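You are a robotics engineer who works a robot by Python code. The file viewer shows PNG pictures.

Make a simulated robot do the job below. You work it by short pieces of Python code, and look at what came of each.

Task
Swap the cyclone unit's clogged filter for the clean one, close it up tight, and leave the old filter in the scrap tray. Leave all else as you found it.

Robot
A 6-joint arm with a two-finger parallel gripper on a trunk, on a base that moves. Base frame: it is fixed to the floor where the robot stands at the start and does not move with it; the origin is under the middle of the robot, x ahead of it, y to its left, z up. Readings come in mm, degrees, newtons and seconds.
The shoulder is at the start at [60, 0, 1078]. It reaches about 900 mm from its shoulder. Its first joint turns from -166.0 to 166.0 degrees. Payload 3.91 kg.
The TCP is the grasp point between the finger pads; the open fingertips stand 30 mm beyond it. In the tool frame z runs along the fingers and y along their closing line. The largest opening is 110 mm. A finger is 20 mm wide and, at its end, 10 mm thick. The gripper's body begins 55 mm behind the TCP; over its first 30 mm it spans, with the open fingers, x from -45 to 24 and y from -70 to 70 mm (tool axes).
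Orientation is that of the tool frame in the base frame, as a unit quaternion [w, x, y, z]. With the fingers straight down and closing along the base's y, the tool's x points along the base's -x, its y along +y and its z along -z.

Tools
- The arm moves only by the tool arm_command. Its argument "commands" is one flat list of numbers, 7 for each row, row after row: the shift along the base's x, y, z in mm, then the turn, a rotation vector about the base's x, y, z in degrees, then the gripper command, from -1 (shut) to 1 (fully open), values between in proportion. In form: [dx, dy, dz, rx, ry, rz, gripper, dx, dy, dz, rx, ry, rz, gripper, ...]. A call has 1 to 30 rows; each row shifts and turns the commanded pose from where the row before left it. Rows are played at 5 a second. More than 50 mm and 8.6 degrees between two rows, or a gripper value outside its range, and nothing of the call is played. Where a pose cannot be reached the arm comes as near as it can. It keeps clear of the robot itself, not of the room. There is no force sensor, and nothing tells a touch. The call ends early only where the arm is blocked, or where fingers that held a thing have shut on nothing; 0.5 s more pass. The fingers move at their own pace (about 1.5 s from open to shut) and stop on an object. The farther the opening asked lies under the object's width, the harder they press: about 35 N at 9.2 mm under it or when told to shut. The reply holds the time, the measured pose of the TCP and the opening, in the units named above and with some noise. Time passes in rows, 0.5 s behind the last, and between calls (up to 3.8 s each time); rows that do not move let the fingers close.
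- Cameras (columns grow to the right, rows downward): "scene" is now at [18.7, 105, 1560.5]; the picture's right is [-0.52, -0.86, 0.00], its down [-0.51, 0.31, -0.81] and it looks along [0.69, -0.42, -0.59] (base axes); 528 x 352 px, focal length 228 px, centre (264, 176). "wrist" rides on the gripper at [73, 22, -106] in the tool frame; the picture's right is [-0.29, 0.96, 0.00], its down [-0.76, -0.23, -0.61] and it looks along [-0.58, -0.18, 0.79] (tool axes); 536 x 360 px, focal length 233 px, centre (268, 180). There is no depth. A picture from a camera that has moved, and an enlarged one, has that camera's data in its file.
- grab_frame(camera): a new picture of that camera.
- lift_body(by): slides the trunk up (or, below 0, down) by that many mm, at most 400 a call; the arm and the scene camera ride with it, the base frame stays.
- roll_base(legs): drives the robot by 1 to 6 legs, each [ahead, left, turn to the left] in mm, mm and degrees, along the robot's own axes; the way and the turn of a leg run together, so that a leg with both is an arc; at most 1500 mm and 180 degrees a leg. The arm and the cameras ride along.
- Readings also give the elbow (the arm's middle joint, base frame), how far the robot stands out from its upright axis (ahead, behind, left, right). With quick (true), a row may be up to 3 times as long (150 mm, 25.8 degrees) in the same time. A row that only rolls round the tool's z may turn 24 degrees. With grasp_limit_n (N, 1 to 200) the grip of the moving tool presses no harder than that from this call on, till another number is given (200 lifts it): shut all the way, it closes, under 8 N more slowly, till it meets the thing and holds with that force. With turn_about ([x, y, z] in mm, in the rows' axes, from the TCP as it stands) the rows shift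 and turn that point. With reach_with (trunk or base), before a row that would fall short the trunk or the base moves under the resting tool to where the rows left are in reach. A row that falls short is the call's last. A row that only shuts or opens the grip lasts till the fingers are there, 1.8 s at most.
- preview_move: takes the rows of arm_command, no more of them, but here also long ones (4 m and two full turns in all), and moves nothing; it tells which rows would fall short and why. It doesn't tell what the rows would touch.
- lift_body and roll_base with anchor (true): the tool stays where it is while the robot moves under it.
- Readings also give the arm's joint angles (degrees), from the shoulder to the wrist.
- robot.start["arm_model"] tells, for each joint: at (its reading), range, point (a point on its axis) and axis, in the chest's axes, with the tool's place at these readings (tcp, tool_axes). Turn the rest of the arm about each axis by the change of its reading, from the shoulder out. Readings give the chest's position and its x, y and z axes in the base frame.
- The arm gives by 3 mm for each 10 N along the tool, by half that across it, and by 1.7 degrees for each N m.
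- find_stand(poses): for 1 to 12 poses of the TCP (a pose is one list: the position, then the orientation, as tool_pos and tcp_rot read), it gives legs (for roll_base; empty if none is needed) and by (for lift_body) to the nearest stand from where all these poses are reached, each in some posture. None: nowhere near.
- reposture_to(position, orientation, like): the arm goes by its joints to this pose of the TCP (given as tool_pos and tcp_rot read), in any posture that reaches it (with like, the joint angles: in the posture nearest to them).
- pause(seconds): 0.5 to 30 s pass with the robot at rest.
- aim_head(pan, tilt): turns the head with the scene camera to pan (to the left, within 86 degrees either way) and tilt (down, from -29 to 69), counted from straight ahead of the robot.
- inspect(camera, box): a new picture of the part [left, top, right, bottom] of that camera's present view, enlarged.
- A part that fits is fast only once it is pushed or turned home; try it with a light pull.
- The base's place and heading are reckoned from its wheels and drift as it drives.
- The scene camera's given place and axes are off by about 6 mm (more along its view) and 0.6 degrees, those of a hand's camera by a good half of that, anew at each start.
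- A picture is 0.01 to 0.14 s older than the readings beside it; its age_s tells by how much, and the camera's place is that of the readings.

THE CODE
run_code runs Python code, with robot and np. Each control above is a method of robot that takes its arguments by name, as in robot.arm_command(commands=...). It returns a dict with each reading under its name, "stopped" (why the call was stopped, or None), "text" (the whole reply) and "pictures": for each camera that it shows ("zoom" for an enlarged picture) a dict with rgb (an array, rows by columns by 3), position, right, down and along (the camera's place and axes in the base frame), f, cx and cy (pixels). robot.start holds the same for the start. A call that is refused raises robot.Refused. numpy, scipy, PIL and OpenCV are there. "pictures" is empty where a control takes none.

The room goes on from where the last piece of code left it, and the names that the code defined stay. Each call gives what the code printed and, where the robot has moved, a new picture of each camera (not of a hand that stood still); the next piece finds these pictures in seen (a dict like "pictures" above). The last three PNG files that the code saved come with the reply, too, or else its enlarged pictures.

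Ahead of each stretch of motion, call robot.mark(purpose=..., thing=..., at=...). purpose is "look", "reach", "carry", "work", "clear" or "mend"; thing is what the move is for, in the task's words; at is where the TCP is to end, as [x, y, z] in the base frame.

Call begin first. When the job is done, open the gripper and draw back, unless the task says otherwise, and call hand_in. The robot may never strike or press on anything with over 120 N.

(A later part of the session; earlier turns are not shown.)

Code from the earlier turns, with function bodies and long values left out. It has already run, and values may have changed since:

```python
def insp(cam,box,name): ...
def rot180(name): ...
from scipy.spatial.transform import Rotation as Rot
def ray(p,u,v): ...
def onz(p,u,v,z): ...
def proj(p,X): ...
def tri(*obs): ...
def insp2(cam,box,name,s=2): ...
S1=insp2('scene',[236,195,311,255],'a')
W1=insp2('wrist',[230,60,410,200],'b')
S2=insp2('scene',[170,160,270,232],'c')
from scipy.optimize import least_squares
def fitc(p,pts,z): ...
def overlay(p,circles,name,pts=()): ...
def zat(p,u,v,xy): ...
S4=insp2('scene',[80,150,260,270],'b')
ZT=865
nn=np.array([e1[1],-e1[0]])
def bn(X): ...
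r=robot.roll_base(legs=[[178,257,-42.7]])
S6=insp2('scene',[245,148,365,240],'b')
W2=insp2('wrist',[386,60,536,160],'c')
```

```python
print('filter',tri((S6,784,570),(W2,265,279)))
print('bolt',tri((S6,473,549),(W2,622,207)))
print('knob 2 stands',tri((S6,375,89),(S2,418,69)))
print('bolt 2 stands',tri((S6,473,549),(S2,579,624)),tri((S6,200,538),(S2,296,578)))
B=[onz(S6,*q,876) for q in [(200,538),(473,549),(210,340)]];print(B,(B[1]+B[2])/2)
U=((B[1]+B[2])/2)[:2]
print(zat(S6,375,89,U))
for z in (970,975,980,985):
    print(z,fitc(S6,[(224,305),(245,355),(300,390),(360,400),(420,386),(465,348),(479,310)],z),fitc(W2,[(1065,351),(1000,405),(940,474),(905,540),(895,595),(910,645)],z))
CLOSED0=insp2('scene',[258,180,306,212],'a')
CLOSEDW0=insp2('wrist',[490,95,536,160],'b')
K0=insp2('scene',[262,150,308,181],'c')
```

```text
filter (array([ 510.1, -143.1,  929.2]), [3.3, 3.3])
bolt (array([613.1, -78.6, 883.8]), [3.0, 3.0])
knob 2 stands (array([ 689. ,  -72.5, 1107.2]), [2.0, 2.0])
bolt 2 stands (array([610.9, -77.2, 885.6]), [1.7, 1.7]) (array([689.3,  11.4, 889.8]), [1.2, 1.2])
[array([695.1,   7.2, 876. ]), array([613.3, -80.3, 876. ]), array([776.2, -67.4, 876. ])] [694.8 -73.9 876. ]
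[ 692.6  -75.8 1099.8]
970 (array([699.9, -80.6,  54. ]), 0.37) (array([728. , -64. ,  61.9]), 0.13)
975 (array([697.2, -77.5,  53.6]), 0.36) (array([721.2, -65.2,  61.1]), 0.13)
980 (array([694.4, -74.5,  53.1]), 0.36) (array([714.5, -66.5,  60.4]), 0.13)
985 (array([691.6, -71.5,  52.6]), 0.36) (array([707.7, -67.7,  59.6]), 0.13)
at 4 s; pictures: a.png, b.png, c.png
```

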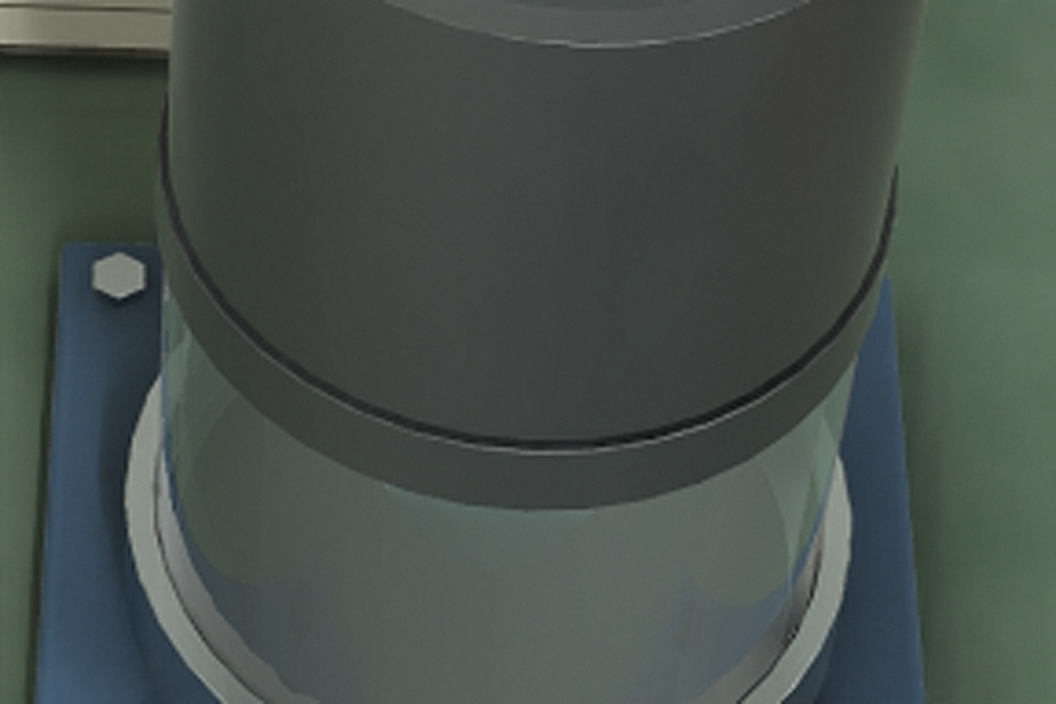

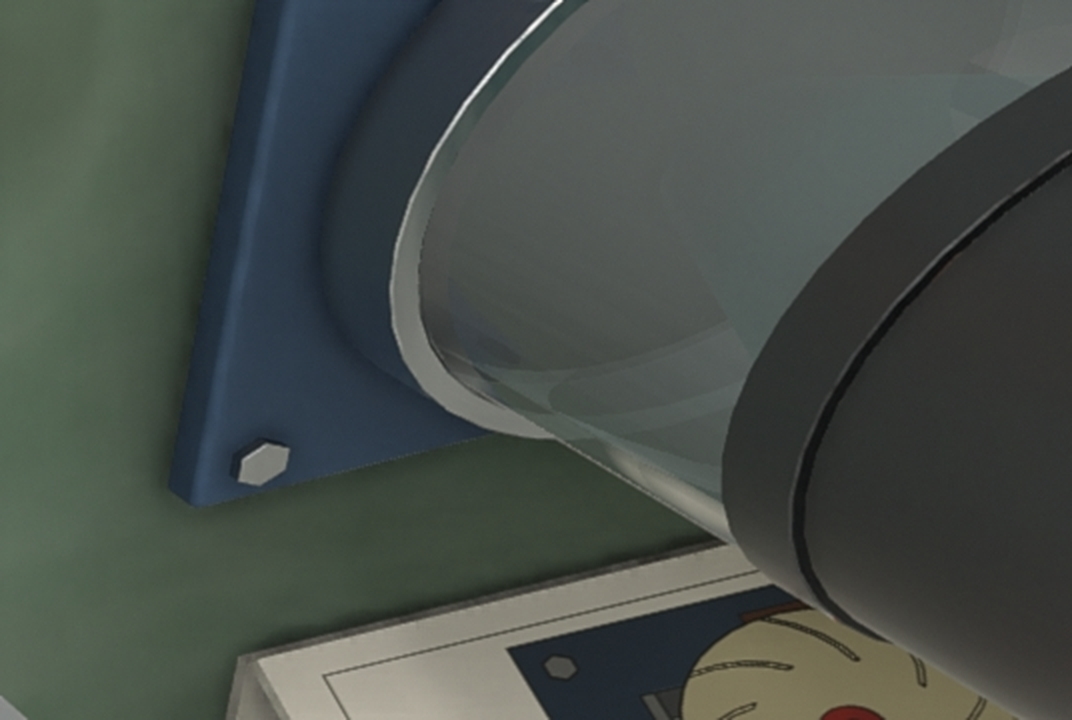

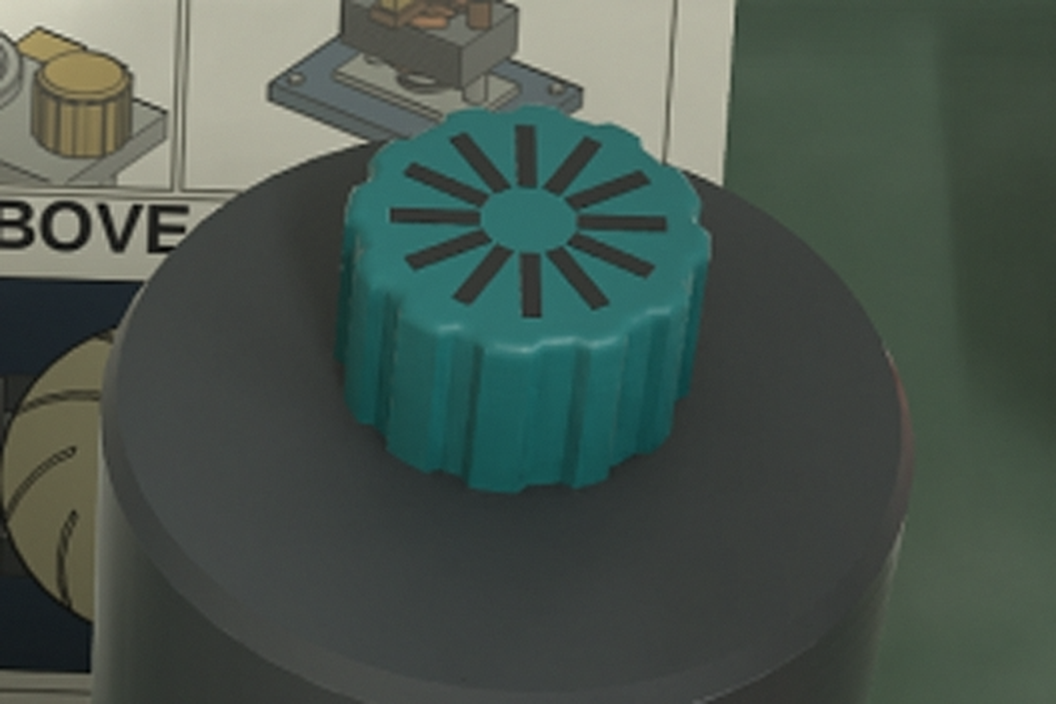

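```python
from scipy.ndimage import gaussian_filter1d
def Rof(q): return Rot.from_quat([q[1],q[2],q[3],q[0]])
RD=Rot.from_quat([0,1,0,0])
def yawof(q): return (Rof(q)*RD.inv()).as_rotvec(degrees=True)
LAST=r
CMD=dict(p=np.array(r['tool_pos'],float),yaw=float(yawof(r['tcp_rot'])[2]),w=110.)
Y0=CMD['yaw']
def gv(w): return float(np.clip(w/55-1,-1,1))
def rep(r):
    print('t',r['clock'],'pos',r['tool_pos'],'cmd',CMD['p'],'err',np.round(np.array(r['tool_pos'])-CMD['p'],1),'rot',np.round(yawof(r['tcp_rot']),2).tolist(),'cmdyaw',round(CMD['yaw'],1),'w',r['grip_width'],'q',r['joint angles'],'stopped',r['stopped'])
def plan(wps,yaw=None,w=None,vmax=45,acc=14,vend=0,rnd=25,wspan=(0,1),yspan=(0,1)):
    P=[CMD['p']]+[np.array(x,float) for x in wps]
    pts=[P[0]]
    for i in range(1,len(P)-1):
        a,b,c=P[i-1],P[i],P[i+1]
        la,lc=np.linalg.norm(a-b),np.linalg.norm(c-b)
        k=rnd[i-1] if hasattr(rnd,'__len__') else rnd
        ka=min(k,la*(0.95 if i==1 else 0.5));kc=min(k,lc*(0.95 if i==len(P)-2 else 0.5))
        A=b+(a-b)/la*ka;C=b+(c-b)/lc*kc
        for t in np.linspace(0,1,15): pts.append((1-t)**2*A+2*t*(1-t)*b+t*t*C)
    pts.append(P[-1]);pts=np.array(pts)
    s=np.r_[0,np.cumsum(np.linalg.norm(np.diff(pts,axis=0),axis=1))];L=s[-1]
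    dy=0 if yaw is None else yaw-CMD['yaw']
    ta=vmax/acc
    if L<vmax*ta: ta=np.sqrt(max(L,1e-6)/acc);T=2*ta
    else: T=L/vmax+ta
    n=max(int(np.ceil(T)),int(np.ceil(abs(dy)*1.6/8.4/(yspan[1]-yspan[0]))),1)
    t=np.linspace(0,T,n+1)
    ss=np.where(t<ta,.5*acc*t*t,np.where(t>T-ta,L-.5*acc*(T-t)**2,.5*acc*ta*ta+acc*ta*(t-ta)))
    Q=np.stack([np.interp(ss,s,pts[:,k]) for k in range(3)],1);Q[-1]=P[-1]
    u=np.linspace(0,1,n+1)
    uy=np.clip((u-yspan[0])/(yspan[1]-yspan[0]),0,1);Y=dy*(3*uy**2-2*uy**3)
    w1=CMD['w'] if w is None else w
    Wd=CMD['w']+(w1-CMD['w'])*np.clip((u-wspan[0])/(wspan[1]-wspan[0]),0,1)
    return [[*(Q[i+1]-Q[i]),0,0,Y[i+1]-Y[i],gv(Wd[i+1])] for i in range(n)]
def play(rows,**k):
    global LAST
    r=robot.arm_command(commands=[float(x) for row in rows for x in row],**k)
    A=np.array(rows);CMD['p']=CMD['p']+A[:,:3].sum(0);CMD['yaw']+=A[:,5].sum();CMD['w']=(A[-1,6]+1)*55
    LAST=r;rep(r)
    if r['stopped']: print(r['text'])
    return r
def grip(w,n=1): return [[0,0,0,0,0,0,gv(w)]]*n
tgt=[692,-74,1170]
rows=plan([[560,-160,1240],tgt],w=76,rnd=120)
print(robot.preview_move(commands=[float(x) for row in rows for x in row])['text'])
robot.mark(purpose='reach',thing='cyclone unit cover',at=tgt)
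r=play(rows)
W3=insp2('wrist',[150,20,390,200],'a')
```

```text
every row is in reach
t 7.5 pos [690.4, -74.1, 1170.1] cmd [ 692.  -74. 1170.] err [-1.6 -0.1  0.1] rot [-0.12, 0.0, -43.43] cmdyaw -43.4 w 75.7 q [-16.0, 21.6, 0.0, 72.0, -0.1, 86.2, 16.2] stopped None
at 8 s; pictures: scene, wrist, a.png
```

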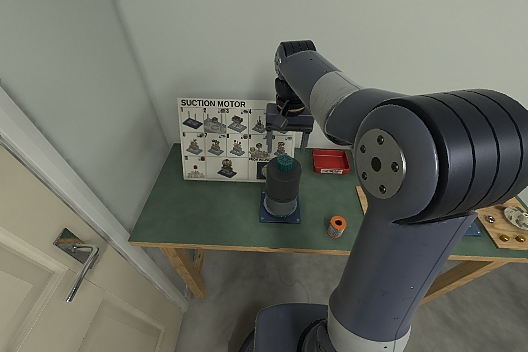

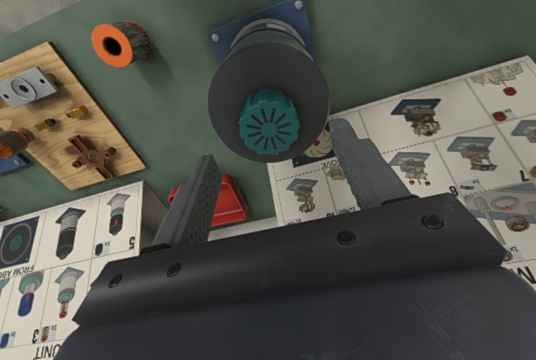

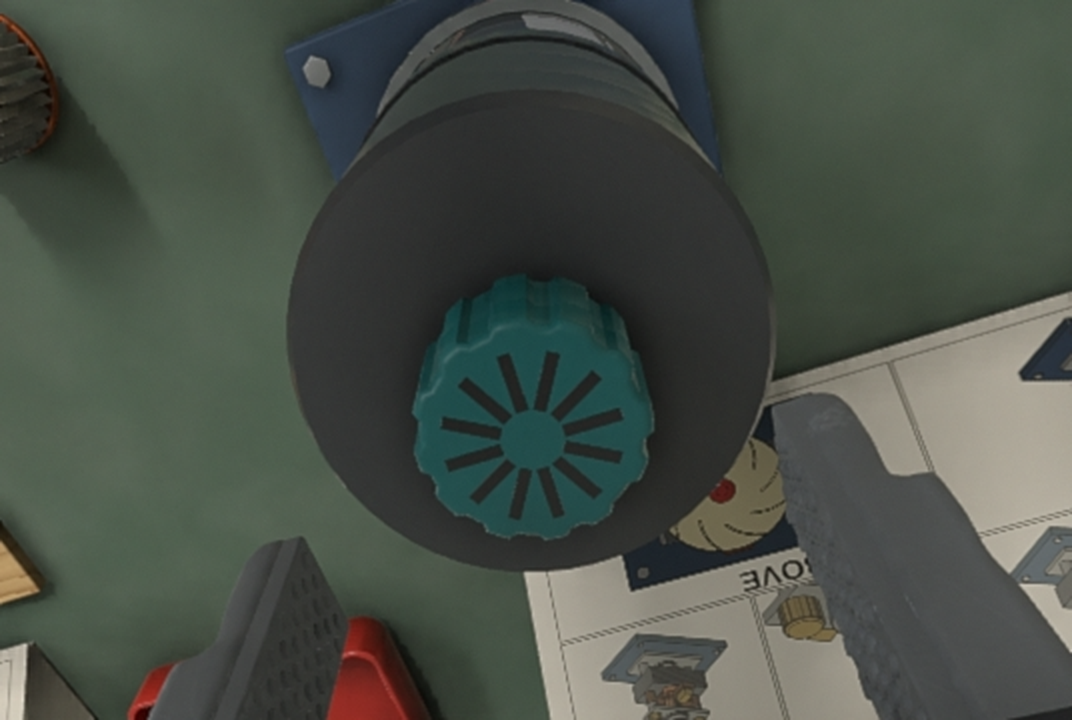

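```python
print('knob',tri((K0,529,220),(W3,533,439)))
print('bolt',tri((S6,473,549),(W3,316,71)),tri((W2,622,207),(W3,316,71)))
P3=LAST
W3b=insp2('wrist',[0,0,180,180],'a')
W3c=insp2('wrist',[160,100,400,240],'b')
S7=insp2('scene',[255,120,325,166],'c')
```

```text
knob (array([ 697.8,  -82.4, 1091.8]), [0.5, 0.5])
bolt (array([609.5, -79.5, 882.8]), [3.0, 3.0]) (array([609. , -80.8, 892.1]), [0.6, 0.6])
at 8 s; pictures: a.png, b.png, c.png
```

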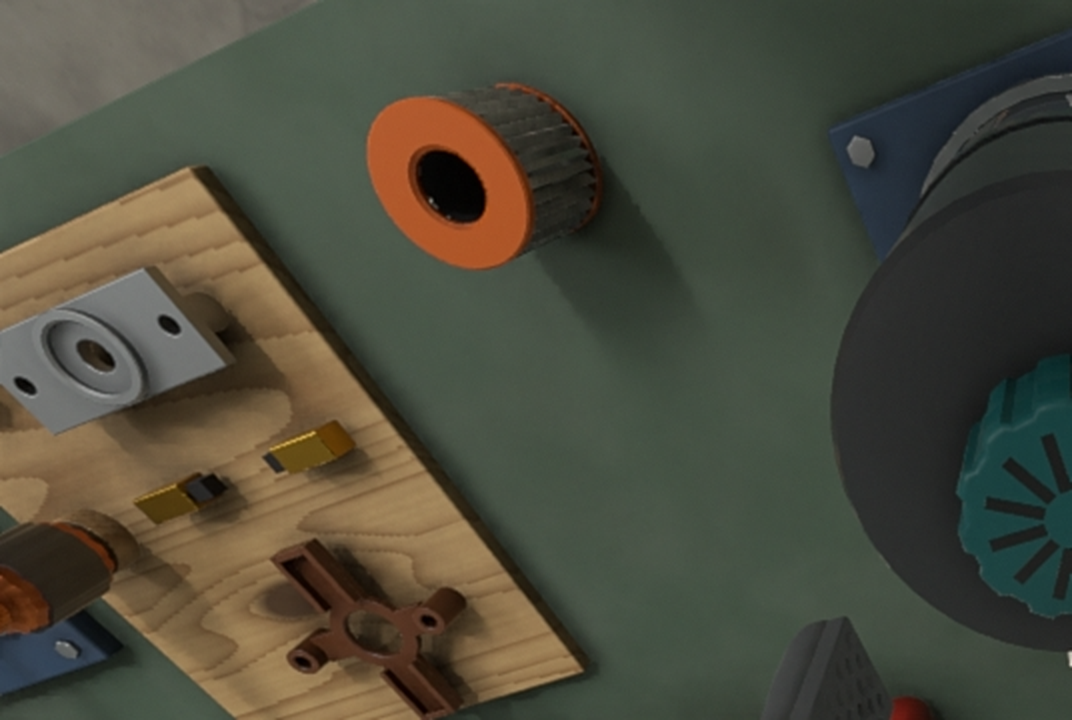

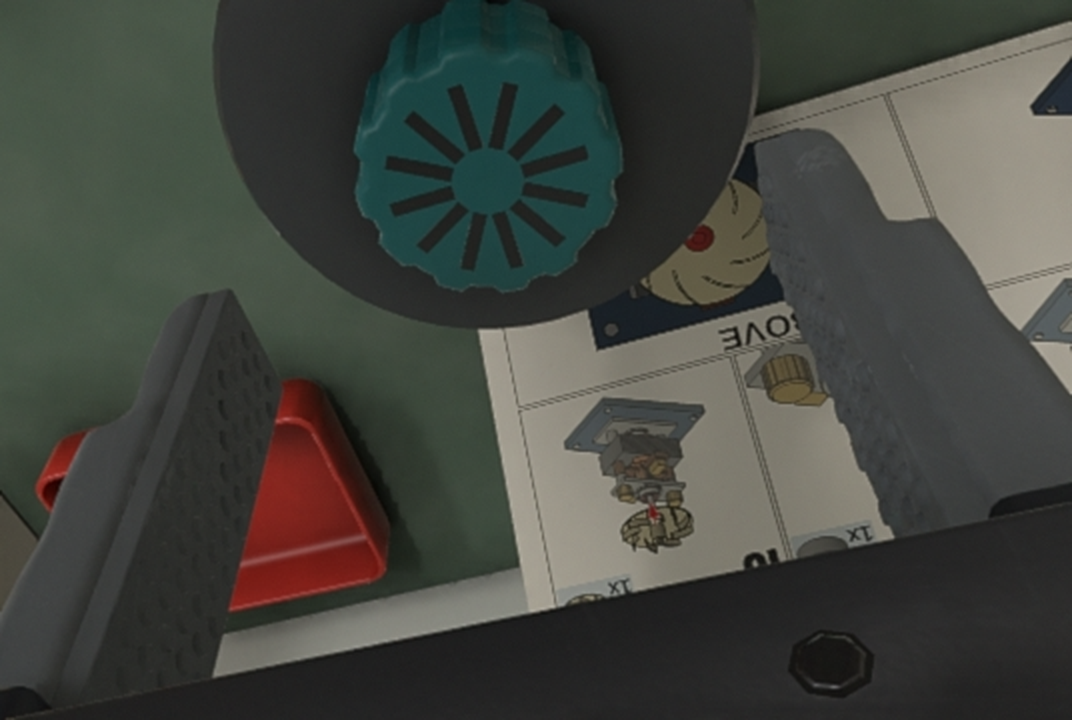

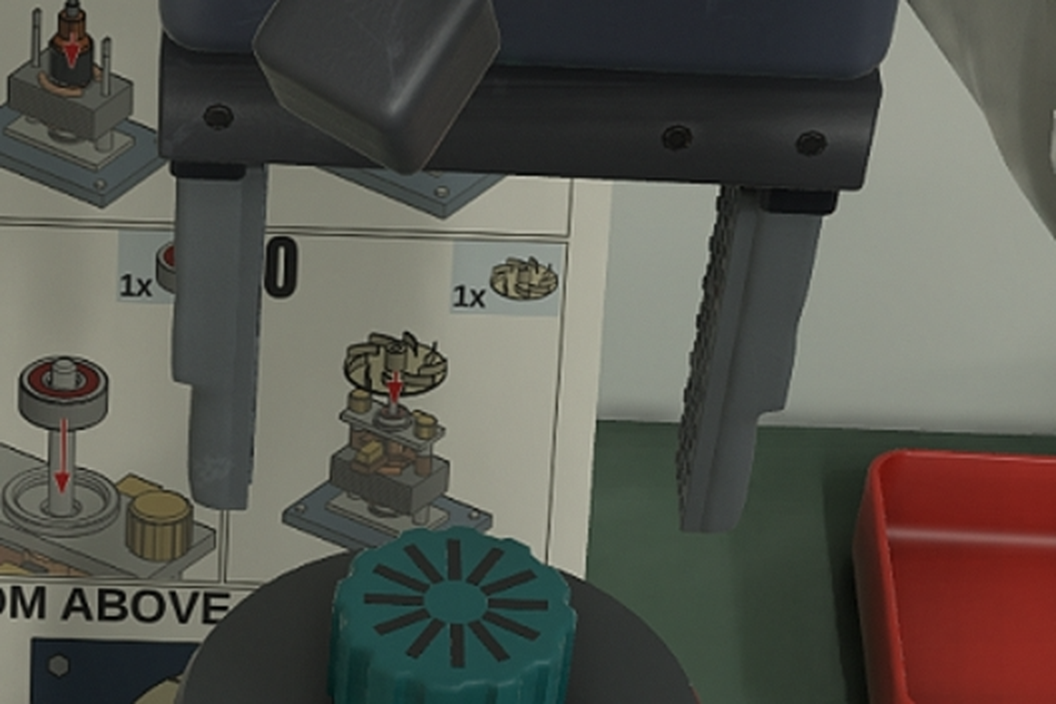

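```python
def fixcam(p,e,drift=None):
    q=dict(p);M=np.stack([p['right'],p['down'],p['along']],1)
    q['position']=p['position']+M@e[:3]
    M=M@Rot.from_rotvec(e[3:6],degrees=True).as_matrix()
    if drift is not None:
        Rz=Rot.from_rotvec([drift[3],drift[4],drift[2]],degrees=True).as_matrix()
        q['position']=Rz@q['position']+[drift[0],drift[1],0];M=Rz@M
    q['right'],q['down'],q['along']=M.T
    return q
OBS=[]
def add(p,cam,stand,**k):
    for n,uv in k.items(): OBS.append((p,cam,stand,n,np.array(uv,float)))
add(S1,'s',1,bn=(621,637),bf=(702,121),hole=(749,506),post=(786,197),ft=(277,373),BR=(59,116))
add(W1,'w',1,bn=(611,277),bf=(354,664),hole=(500,347),post=(346,587))
add(S2,'s',1,FL=(296,578),FR=(579,624),BR=(660,438),knob=(418,69))
add(S6,'s',2,FL=(200,538),FR=(473,549),BL=(210,340),ft=(784,570),post=(1025,356),bf=(917,294))
add(K0,'s',2,knob=(529,220))
add(W2,'w',2,ft=(265,279),FR=(622,207),BR=(550,551))
add(W3,'w',2,FR=(316,71),knob=(533,439))
add(W3b,'w',2,ft=(447,184),bn=(190,167),bf=(583,672),hole=(169,324),post=(429,620))
add(seen['wrist'],'w',2,FL=(298.5,4.7))
TOBS=[(W3c,'w',P3,(1,1),(755,143)),(W3c,'w',P3,(1,-1),(231,290)),(W3c,'w',P3,(-1,-1),(281,385)),(S7,'s',P3,(1,1),(247,509)),(S7,'s',P3,(1,-1),(681,531)),(W1,'w',robot.start,(1,1),(733,278))]
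EXTRA=[]
def ba(verbose=True):
    global ES,EW,PT
    names=sorted({o[3] for o in OBS})
    X0=[]
    for n in names:
        ob=[(o[0],*o[4]) for o in OBS if o[3]==n]
        X0.append(tri(*ob)[0] if len(ob)>1 else onz(*ob[0],880))
    def res(x):
        es,ew,dr,fg=x[:6],x[6:12],x[12:17],x[17:20];P=dict(zip(names,x[20:].reshape(-1,3)))
        R=[]
        for p,cam,st,n,uv in OBS:
            q=fixcam(p,es if cam=='s' else ew,dr if st==1 else None)
            R+=list((proj(q,P[n])-uv)/p['f']/(0.001 if cam=='s' else 0.002))
        for p,cam,rd,(sx,sy),uv in TOBS:
            q=fixcam(p,es if cam=='s' else ew)
            X=np.array(rd['tool_pos'])+Rof(rd['tcp_rot']).apply([sx*(10+fg[0]),sy*(rd['grip_width']/2+fg[1]),30+fg[2]])
            R+=list((proj(q,X)-uv)/p['f']/(0.001 if cam=='s' else 0.003))
        R+=list(es/[4,4,6,.4,.4,.4])+list(ew/[2.2,2.2,3.5,.25,.25,.25])+list(dr/[8,8,.7,.05,.05])+list(fg/[1,.7,.5])
        R+=[(P['FL'][2]-P[k][2])/.2 for k in('FR','BL','BR')]+[(P['bn'][2]-P['bf'][2])/.3]
        R+=list(((P['FL']+P['BR'])/2-P['knob'])[:2]/.4)+list(((P['FR']+P['BL'])/2-P['knob'])[:2]/.4)
        for f in EXTRA: R+=list(f(P))
        return np.array(R)
    s=least_squares(res,np.r_[np.zeros(20),np.ravel(X0)])
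    sd=np.sqrt(np.diag(np.linalg.inv(s.jac.T@s.jac)))
    x=s.x;ES,EW=x[:6],x[6:12];PT=dict(zip(names,x[20:].reshape(-1,3)))
    print('rms',np.sqrt(np.mean(s.fun**2)),'max',np.abs(s.fun).max(),np.abs(s.fun).argmax(),'ES',np.round(ES,2).tolist(),'EW',np.round(EW,2).tolist(),x[12:17],x[17:20])
    for n,e in zip(names,sd[20:].reshape(-1,3)): print(n,PT[n],e)
ba()
cs=lambda p:fixcam(p,ES);cw=lambda p:fixcam(p,EW)
U=PT['knob'][:2]
for z in (1064,1068,1072):
    print(z,fitc(cw(W3),[(287,330),(340,178),(520,90),(710,170),(776,330),(550,571),(350,490)],z),fitc(cs(K0),[(103,400),(160,570),(300,668),(800,635),(912,490),(880,340)],z))
for z in (866,870,874):
    print('fb',z,fitc(cs(S6),[(695,640),(705,666),(730,686),(755,691),(780,686),(800,671)],z),fitc(cw(W3b),[(510,84),(550,98),(585,135),(603,180),(595,215)],z),fitc(cw(W2),[(190,123),(140,133),(95,170),(68,230),(78,275)],z))
```

```text
rms 0.5316114102574816 max 2.4181072578243303 78 ES [-1.96, -2.54, -14.51, 0.16, 0.28, -0.63] EW [-3.93, -3.19, 1.25, -0.02, 0.3, 0.02] [-0.2  0.6 -0.1 -0.   0. ] [-0.6  0.7 -0. ]
BL [769.1 -65.1 891.2] [1.  1.  1.6]
BR [ 687.9 -153.6  891.1] [0.9 0.9 1.6]
FL [687.6   9.4 891.2] [0.6 0.7 1.6]
FR [606.6 -79.6 891.2] [0.7 0.8 1.6]
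bf [ 569.8 -357.9  886.8] [1.  1.3 1.6]
bn [ 400.3 -204.1  886.8] [1.2 1.  1.6]
ft [ 503.  -143.6  938.5] [0.8 0.8 1.3]
hole [ 407.2 -255.1  907.9] [1.2 1.1 1.6]
knob [ 687.8  -72.4 1114.2] [0.6 0.7 1.3]
post [ 507.7 -346.   906.9] [1.  1.3 1.7]
1064 (array([691.1, -77.7,  55.8]), 0.34) (array([698.2, -83.6,  53.4]), 0.56)
1068 (array([690.3, -76.4,  54.7]), 0.33) (array([695.6, -80.7,  53. ]), 0.55)
1072 (array([689.5, -75.1,  53.7]), 0.32) (array([693. , -77.7,  52.6]), 0.55)
fb 866 (array([ 505.8, -151.5,   23.5]), 0.51) (array([ 498.3, -149.8,   25.2]), 0.27) (array([ 512.3, -143.6,   24.3]), 0.2)
fb 870 (array([ 505.1, -149. ,   23.3]), 0.5) (array([ 499.8, -148.4,   24.9]), 0.27) (array([ 509.7, -143.8,   24.1]), 0.2)
fb 874 (array([ 504.3, -146.6,   23.2]), 0.5) (array([ 501.3, -147.1,   24.7]), 0.27) (array([ 507.1, -143.9,   23.9]), 0.2)
at 8 s; pictures: none, as the robot has not moved
```

```python
tgt=[689.2,-72.5,1120]
robot.mark(purpose='reach',thing='cyclone unit cover',at=tgt)
r=play(plan([tgt],acc=10))
P4=r
W4=insp2('wrist',[150,50,400,240],'a')
S8=insp2('scene',[255,135,325,181],'b')
```

```text
t 8.9 pos [687.7, -72.2, 1121.0] cmd [ 689.2  -72.5 1120. ] err [-1.5  0.3  1. ] rot [-0.12, 0.0, -43.43] cmdyaw -43.4 w 75.7 q [-16.1, 22.9, 0.0, 79.0, -0.1, 78.0, 16.2] stopped None
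at 9 s; pictures: scene, wrist, a.png, b.png
```

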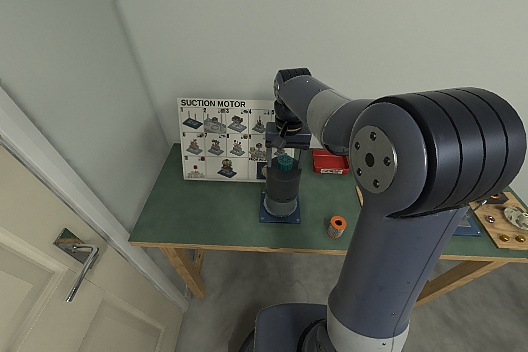

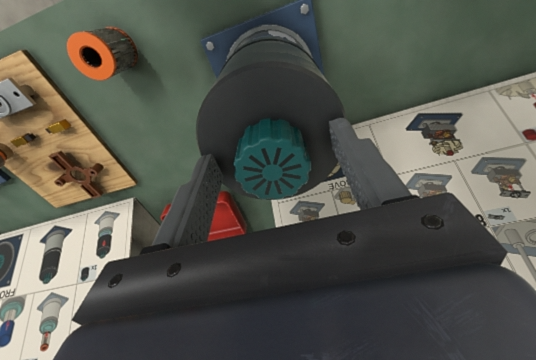

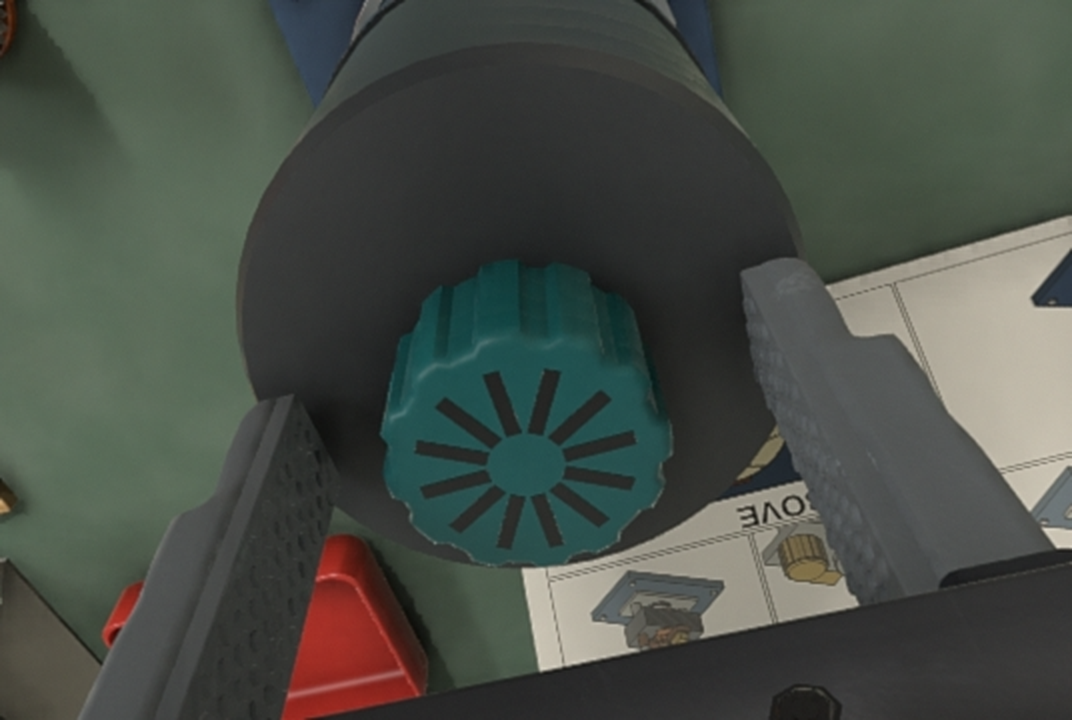

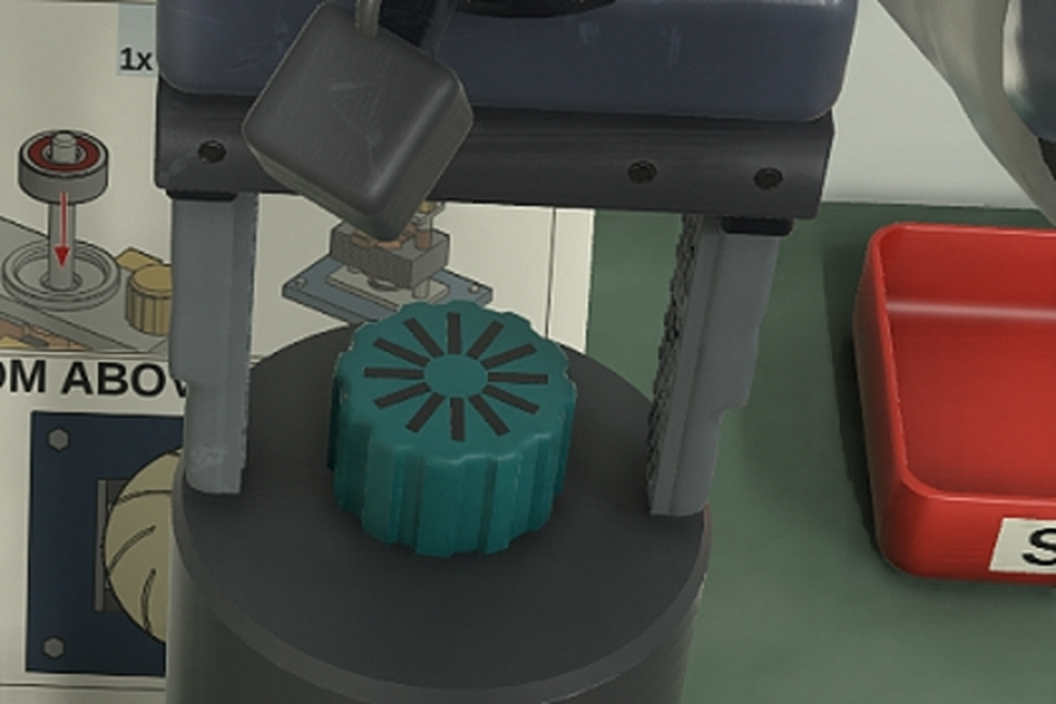

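```python
print('pred',proj(cw(W4),PT['knob']))
add(W4,'w',2,knob=(526.5,464),s1=(416,447),s2=(634,438),s3=(552,370),s4=(505,547))
add(W3,'w',2,s1=(442,423),s2=(622,414),s3=(553,353),s4=(516,519))
add(S8,'s',2,s1=(548,379),s2=(364,372),s3=(458,441),s4=(453,313))
TOBS+=[(S8,'s',P4,(1,1),(240,493)),(S8,'s',P4,(1,-1),(650,515))]
ba()
for z in (1074,1078,1082):
    print(z,fitc(cw(W3),[(287,330),(340,178),(520,90),(710,170),(776,330),(550,571),(350,490)],z),fitc(cw(W4),[(236,300),(310,125),(515,42),(730,120),(801,250),(250,390)],z),fitc(cs(K0),[(103,400),(160,570),(300,668),(800,635),(912,490),(880,340)],z))
print(zat(cs(S8),445,557,PT['knob'][:2]-22*nn))
```

```text
pred [525.4 453.2]
rms 1.6992307337429837 max 11.149816630383548 86 ES [-3.02, -3.8, -14.16, 0.13, 0.34, -0.55] EW [-4.23, -3.68, 2.19, -0.14, 0.36, 0.01] [-1.  -0.2 -0.  -0.   0. ] [-0.7  0.5 -0.1]
BL [769.3 -65.4 891.4] [0.9 0.9 1.4]
BR [ 688.  -154.1  891.3] [0.9 0.8 1.4]
FL [688.1   8.8 891.4] [0.6 0.7 1.4]
FR [607.2 -80.2 891.3] [0.6 0.7 1.4]
bf [ 570.5 -358.7  886.2] [0.9 1.2 1.4]
bn [ 401.2 -204.9  886.2] [1.1 0.9 1.4]
ft [ 503.8 -144.3  937.9] [0.7 0.7 1.2]
hole [ 408.  -255.9  907.2] [1.1 1.  1.4]
knob [ 688.   -72.8 1115.1] [0.5 0.6 1.2]
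post [ 508.3 -346.7  906.4] [0.9 1.2 1.6]
s1 [ 670.6  -74.1 1123.1] [0.5 0.8 1.5]
s2 [ 698.6  -59.9 1117.1] [0.8 0.8 1.7]
s3 [ 683.4  -59.1 1111.7] [0.6 0.7 1.6]
s4 [ 690.8  -82.8 1123.5] [0.7 1.  1.6]
1074 (array([689.1, -74.7,  52.9]), 0.33) (array([689.6, -76.3,  53.2]), 0.19) (array([692.6, -76.8,  52.4]), 0.55)
1078 (array([688.3, -73.3,  51.9]), 0.32) (array([688.5, -74.4,  51.8]), 0.18) (array([690. , -73.9,  51.9]), 0.54)
1082 (array([687.5, -72. ,  50.8]), 0.32) (array([687.3, -72.6,  50.4]), 0.18) (array([687.4, -71. ,  51.5]), 0.54)
[ 672.3  -57.4 1088.8]
at 9 s; pictures: none, as the robot has not moved
```

```python
OBS[:]=[o for o in OBS if not(o[3] in('s1','s3','s4') and o[1]=='w')]
add(W4,'w',2,s1=(422,492),s3=(491,373),s4=(556,545))
add(W3,'w',2,s1=(447,465),s3=(504,355),s4=(558,516))
ba()
for z in (1078,1080,1082):
    print(z,fitc(cw(W3),[(287,330),(340,178),(520,90),(710,170),(776,330),(550,571),(350,490)],z),fitc(cw(W4),[(236,300),(310,125),(515,42),(730,120),(801,250),(250,390)],z),fitc(cs(K0),[(103,400),(160,570),(300,668),(800,635),(912,490),(880,340)],z))
print(zat(cs(S8),445,557,PT['knob'][:2]-22*nn))
for z in (990,994,998): print('seam',z,fitc(cs(S6),[(224,305),(245,355),(300,390),(360,400),(420,386),(465,348),(479,310)],z))
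for z in (874,877,880):
    print('fb',z,fitc(cs(S6),[(695,640),(705,666),(730,686),(755,691),(780,686),(800,671)],z),fitc(cw(W3b),[(510,84),(550,98),(585,135),(603,180),(595,215)],z),fitc(cw(W2),[(190,123),(140,133),(95,170),(68,230),(78,275)],z))
```

```text
rms 0.7113893577774181 max 2.0874475274386346 108 ES [-0.86, -5.41, -12.52, 0.0, 0.19, -0.65] EW [-4.06, -4.18, 3.03, -0.23, 0.37, 0.0] [-0.3  0.3 -0.1 -0.   0. ] [-0.7  0.4 -0.1]
BL [769.5 -65.5 890.8] [0.9 0.9 1.4]
BR [ 688.4 -154.3  890.8] [0.9 0.9 1.4]
FL [688.4   8.3 890.8] [0.6 0.7 1.4]
FR [607.7 -80.7 890.8] [0.6 0.7 1.4]
bf [ 571.3 -358.7  886.1] [0.9 1.2 1.4]
bn [ 402.2 -205.2  886. ] [1.1 0.9 1.4]
ft [ 504.4 -144.9  937.5] [0.7 0.7 1.2]
hole [ 409.  -256.1  907. ] [1.1 1.  1.4]
knob [ 688.4  -73.1 1114.3] [0.5 0.6 1.2]
post [ 509.2 -346.7  906.3] [0.9 1.2 1.6]
s1 [ 676.5  -84.2 1116.5] [0.5 1.  1.6]
s2 [ 698.5  -59.8 1117. ] [0.8 0.8 1.7]
s3 [ 675.6  -61.2 1116. ] [0.5 0.7 1.6]
s4 [ 699.3  -82.5 1117.5] [0.8 1.1 1.7]
1078 (array([688.5, -73.4,  51.6]), 0.33) (array([688.5, -74.2,  51.5]), 0.19) (array([690.1, -74.3,  51.8]), 0.54)
1080 (array([688.1, -72.7,  51.1]), 0.32) (array([688. , -73.3,  50.8]), 0.18) (array([688.8, -72.9,  51.6]), 0.54)
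1082 (array([687.7, -72. ,  50.6]), 0.32) (array([687.4, -72.4,  50.1]), 0.18) (array([687.5, -71.4,  51.4]), 0.54)
[ 672.4  -58.  1088.8]
seam 990 (array([692.2, -75.5,  53.5]), 0.44)
seam 994 (array([689.9, -73.1,  53.1]), 0.44)
seam 998 (array([687.7, -70.6,  52.7]), 0.44)
fb 874 (array([ 505.6, -147.4,   23.2]), 0.5) (array([ 503.2, -147.9,   24.5]), 0.26) (array([ 507.5, -145.3,   23.9]), 0.2)
fb 877 (array([ 505. , -145.5,   23.1]), 0.5) (array([ 504.3, -146.9,   24.3]), 0.26) (array([ 505.5, -145.5,   23.7]), 0.2)
fb 880 (array([ 504.4, -143.7,   23. ]), 0.49) (array([ 505.4, -145.8,   24.2]), 0.26) (array([ 503.5, -145.6,   23.6]), 0.2)
at 9 s; pictures: none, as the robot has not moved
```

```python
ZT=877.5
robot.mark(purpose='reach',thing='cyclone unit cover',at=list(CMD['p']))
r=play(grip(0));G_cover=r
A0=insp2('scene',[250,150,330,210],'a')
Wg0=insp2('wrist',[150,0,400,220],'c')
robot.mark(purpose='work',thing='cyclone unit cover',at=list(CMD['p']+[0,0,6]))
r=play([[0,0,2,0,0,0,-1]]*3)
A1=insp2('scene',[250,150,330,210],'b')
```

```text
t 10.1 pos [688.0, -71.8, 1121.4] cmd [ 689.2  -72.5 1120. ] err [-1.2  0.7  1.4] rot [-0.12, 0.12, -43.43] cmdyaw -43.4 w 43.7 q [-16.1, 22.9, 0.0, 78.9, -0.1, 78.2, 16.2] stopped None
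t 10.9 pos [688.0, -71.9, 1121.4] cmd [ 689.2  -72.5 1126. ] err [-1.2  0.6 -4.6] rot [-0.12, 0.12, -43.43] cmdyaw -43.4 w 43.7 q [-16.1, 22.8, 0.0, 78.9, -0.1, 78.2, 16.2] stopped None
at 11 s; pictures: scene, wrist, a.png, c.png, b.png
```

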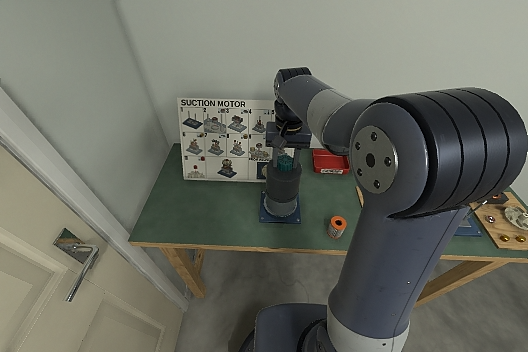

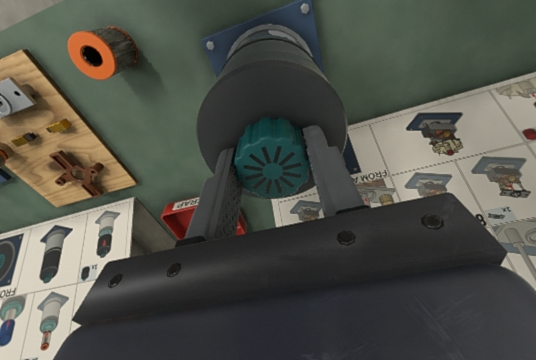

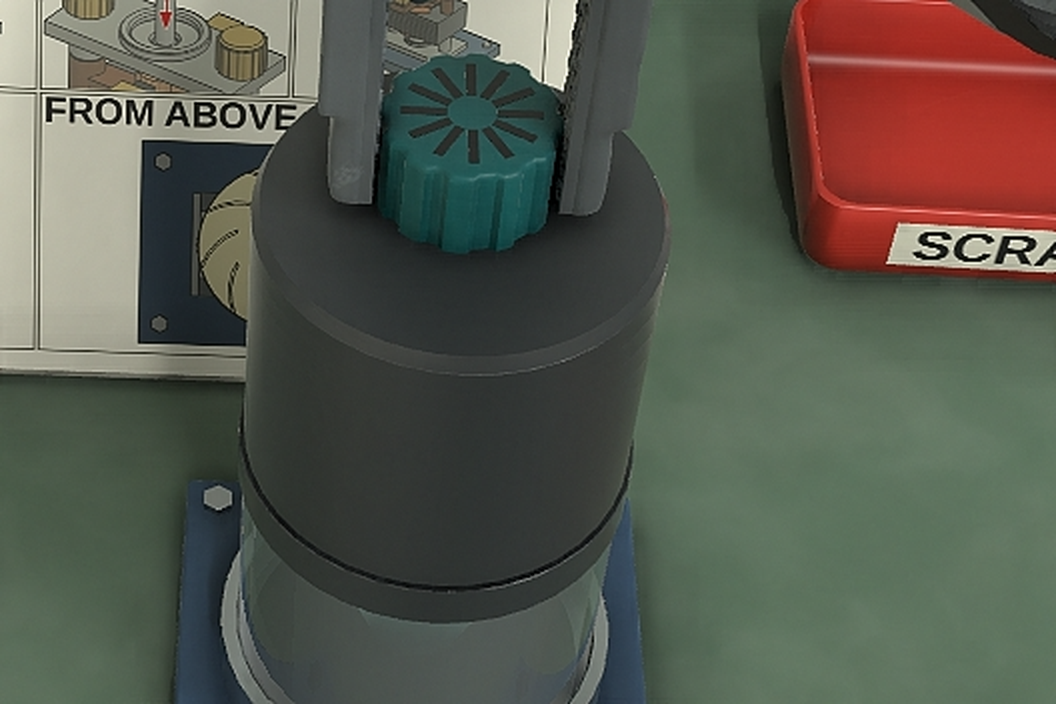

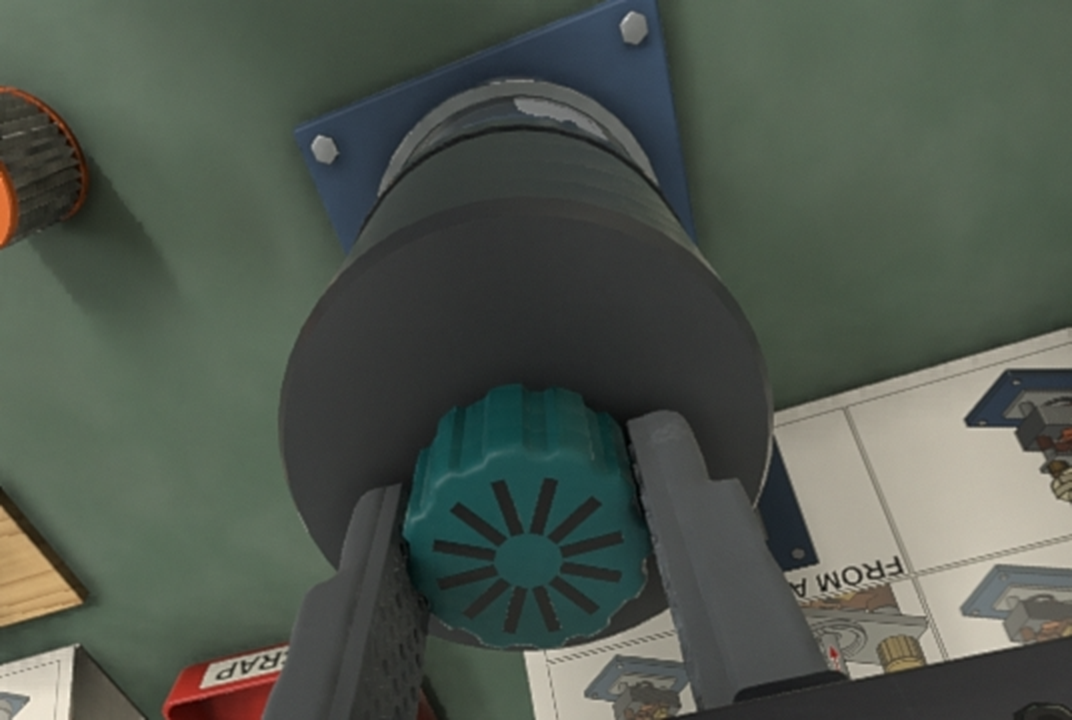

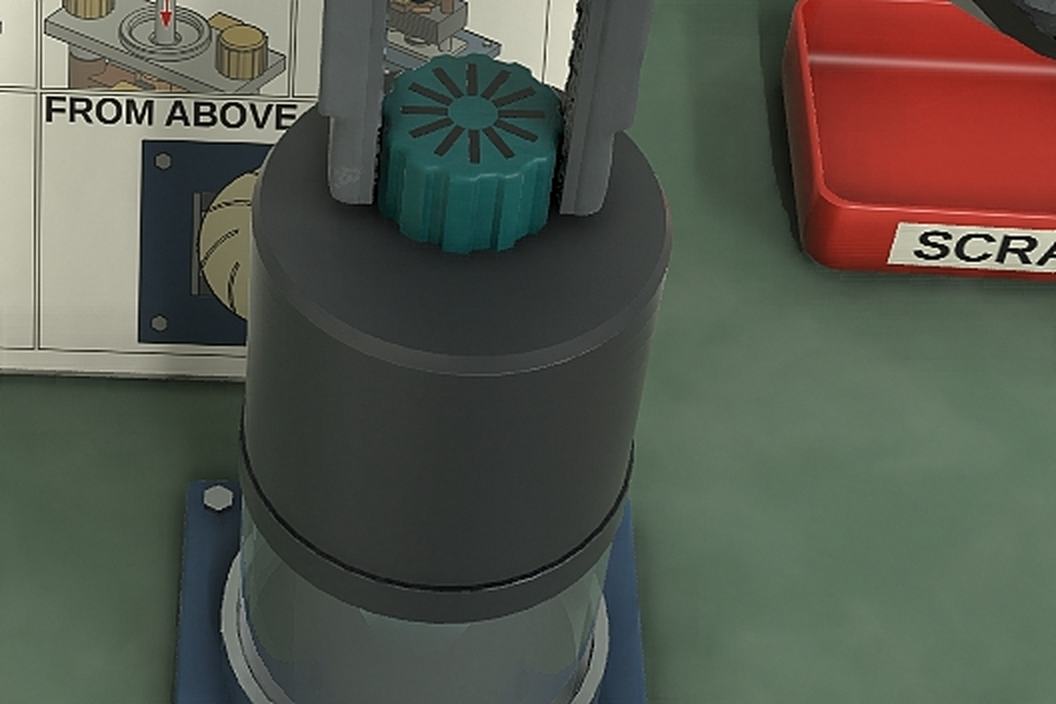

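```python
robot.mark(purpose='work',thing='cyclone unit cover',at=list(CMD['p']+[0,0,-3]))
r=play([[0,0.3,-3,0,0,3,-1]]+[[0,0,0,0,0,6,-1]]*3)
A1=insp2('scene',[250,150,330,210],'a')
Wg1=insp2('wrist',[150,0,400,220],'b')
```

```text
t 12.1 pos [688.0, -71.9, 1121.6] cmd [ 689.2  -72.2 1123. ] err [-1.2  0.3 -1.4] rot [0.0, 0.0, -22.49] cmdyaw -22.4 w 43.7 q [-16.0, 22.8, 0.0, 78.9, -0.1, 78.2, -4.7] stopped None
at 12 s; pictures: scene, wrist, a.png, b.png
```

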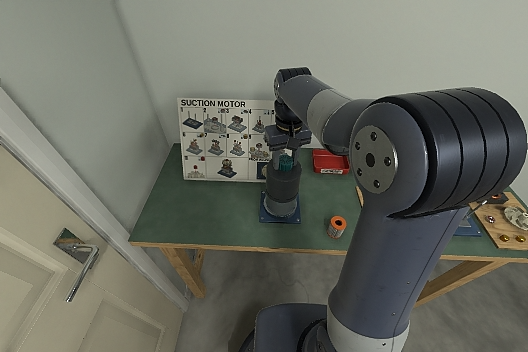

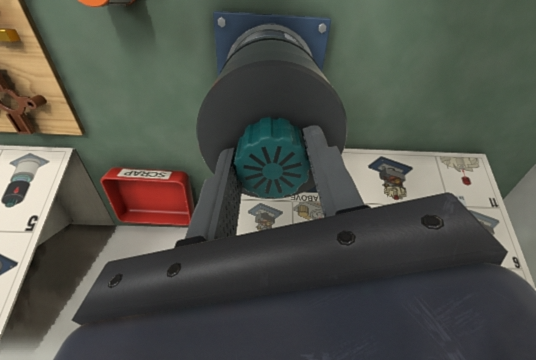

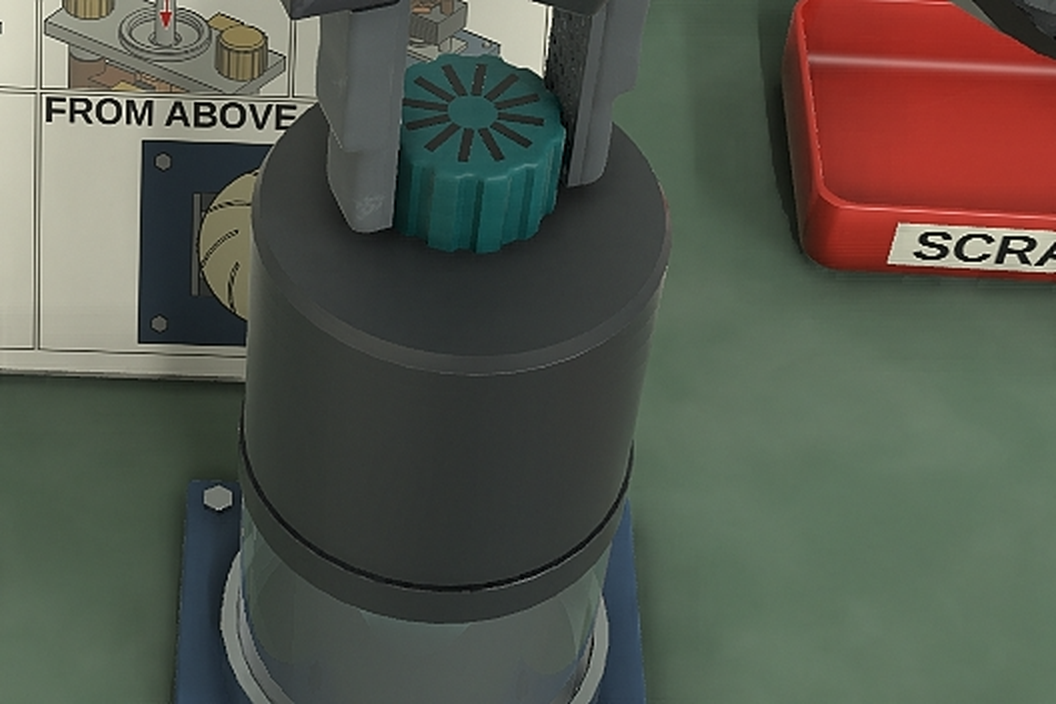

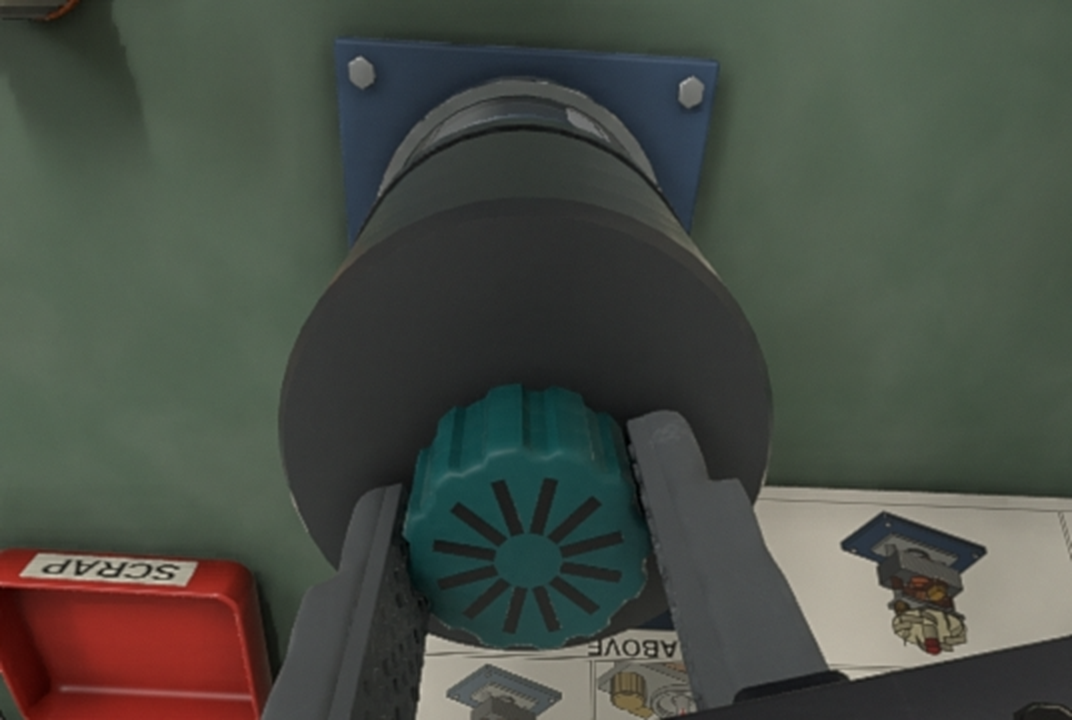

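```python
r=play([[0,0,0.1,0,0,8,-1]]*5)
Wg1=insp2('wrist',[150,0,400,220],'b',1)
```

```text
t 13.4 pos [688.2, -73.4, 1122.0] cmd [ 689.2  -72.2 1123.5] err [-1.  -1.2 -1.5] rot [-0.12, -0.12, 17.72] cmdyaw 17.6 w 43.7 q [-16.0, 22.8, 0.0, 78.9, -0.1, 78.2, -44.9] stopped None
at 13 s; pictures: scene, wrist, b.png
```

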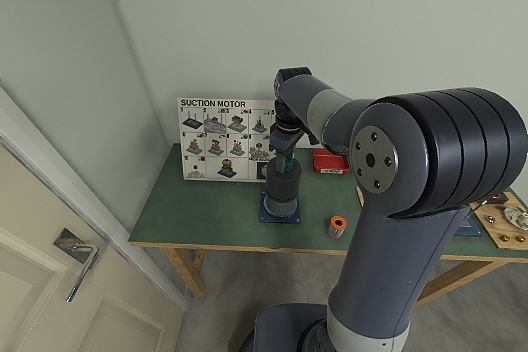

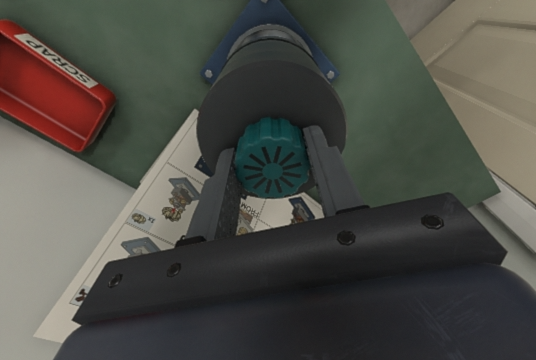

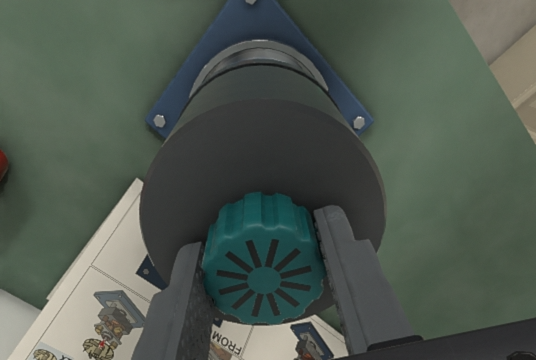

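```python
r=play([[0,0,0.2,0,0,8.4,-1]]*7)
```

```text
t 15.1 pos [688.1, -74.1, 1122.7] cmd [ 689.2  -72.2 1124.9] err [-1.1 -1.9 -2.2] rot [-0.12, 0.0, 76.51] cmdyaw 76.4 w 43.7 q [-16.0, 22.8, 0.0, 78.8, 0.0, 78.3, -103.8] stopped None
at 15 s; pictures: scene, wrist
```

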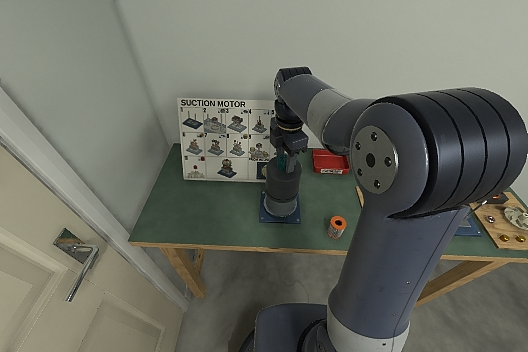

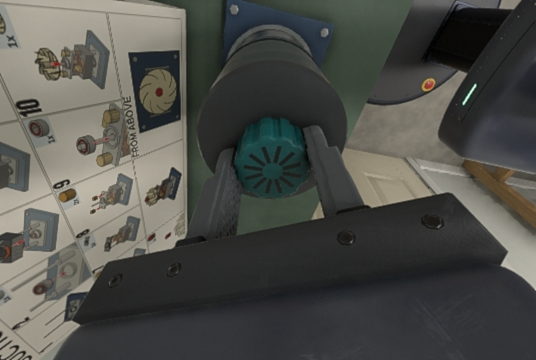

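```python
r=play([[0,-0.05,0.09,0,0,8.1,-1]]*8)
A1=insp2('scene',[250,150,330,210],'a')
```

```text
t 17.0 pos [689.7, -73.5, 1122.3] cmd [ 689.2  -72.6 1125.6] err [ 0.5 -0.9 -3.3] rot [-0.0, -0.0, 141.36] cmdyaw 141.2 w 43.7 q [-15.9, 22.8, 0.0, 78.6, 0.2, 78.5, -168.9] stopped None
at 17 s; pictures: scene, wrist, a.png
```

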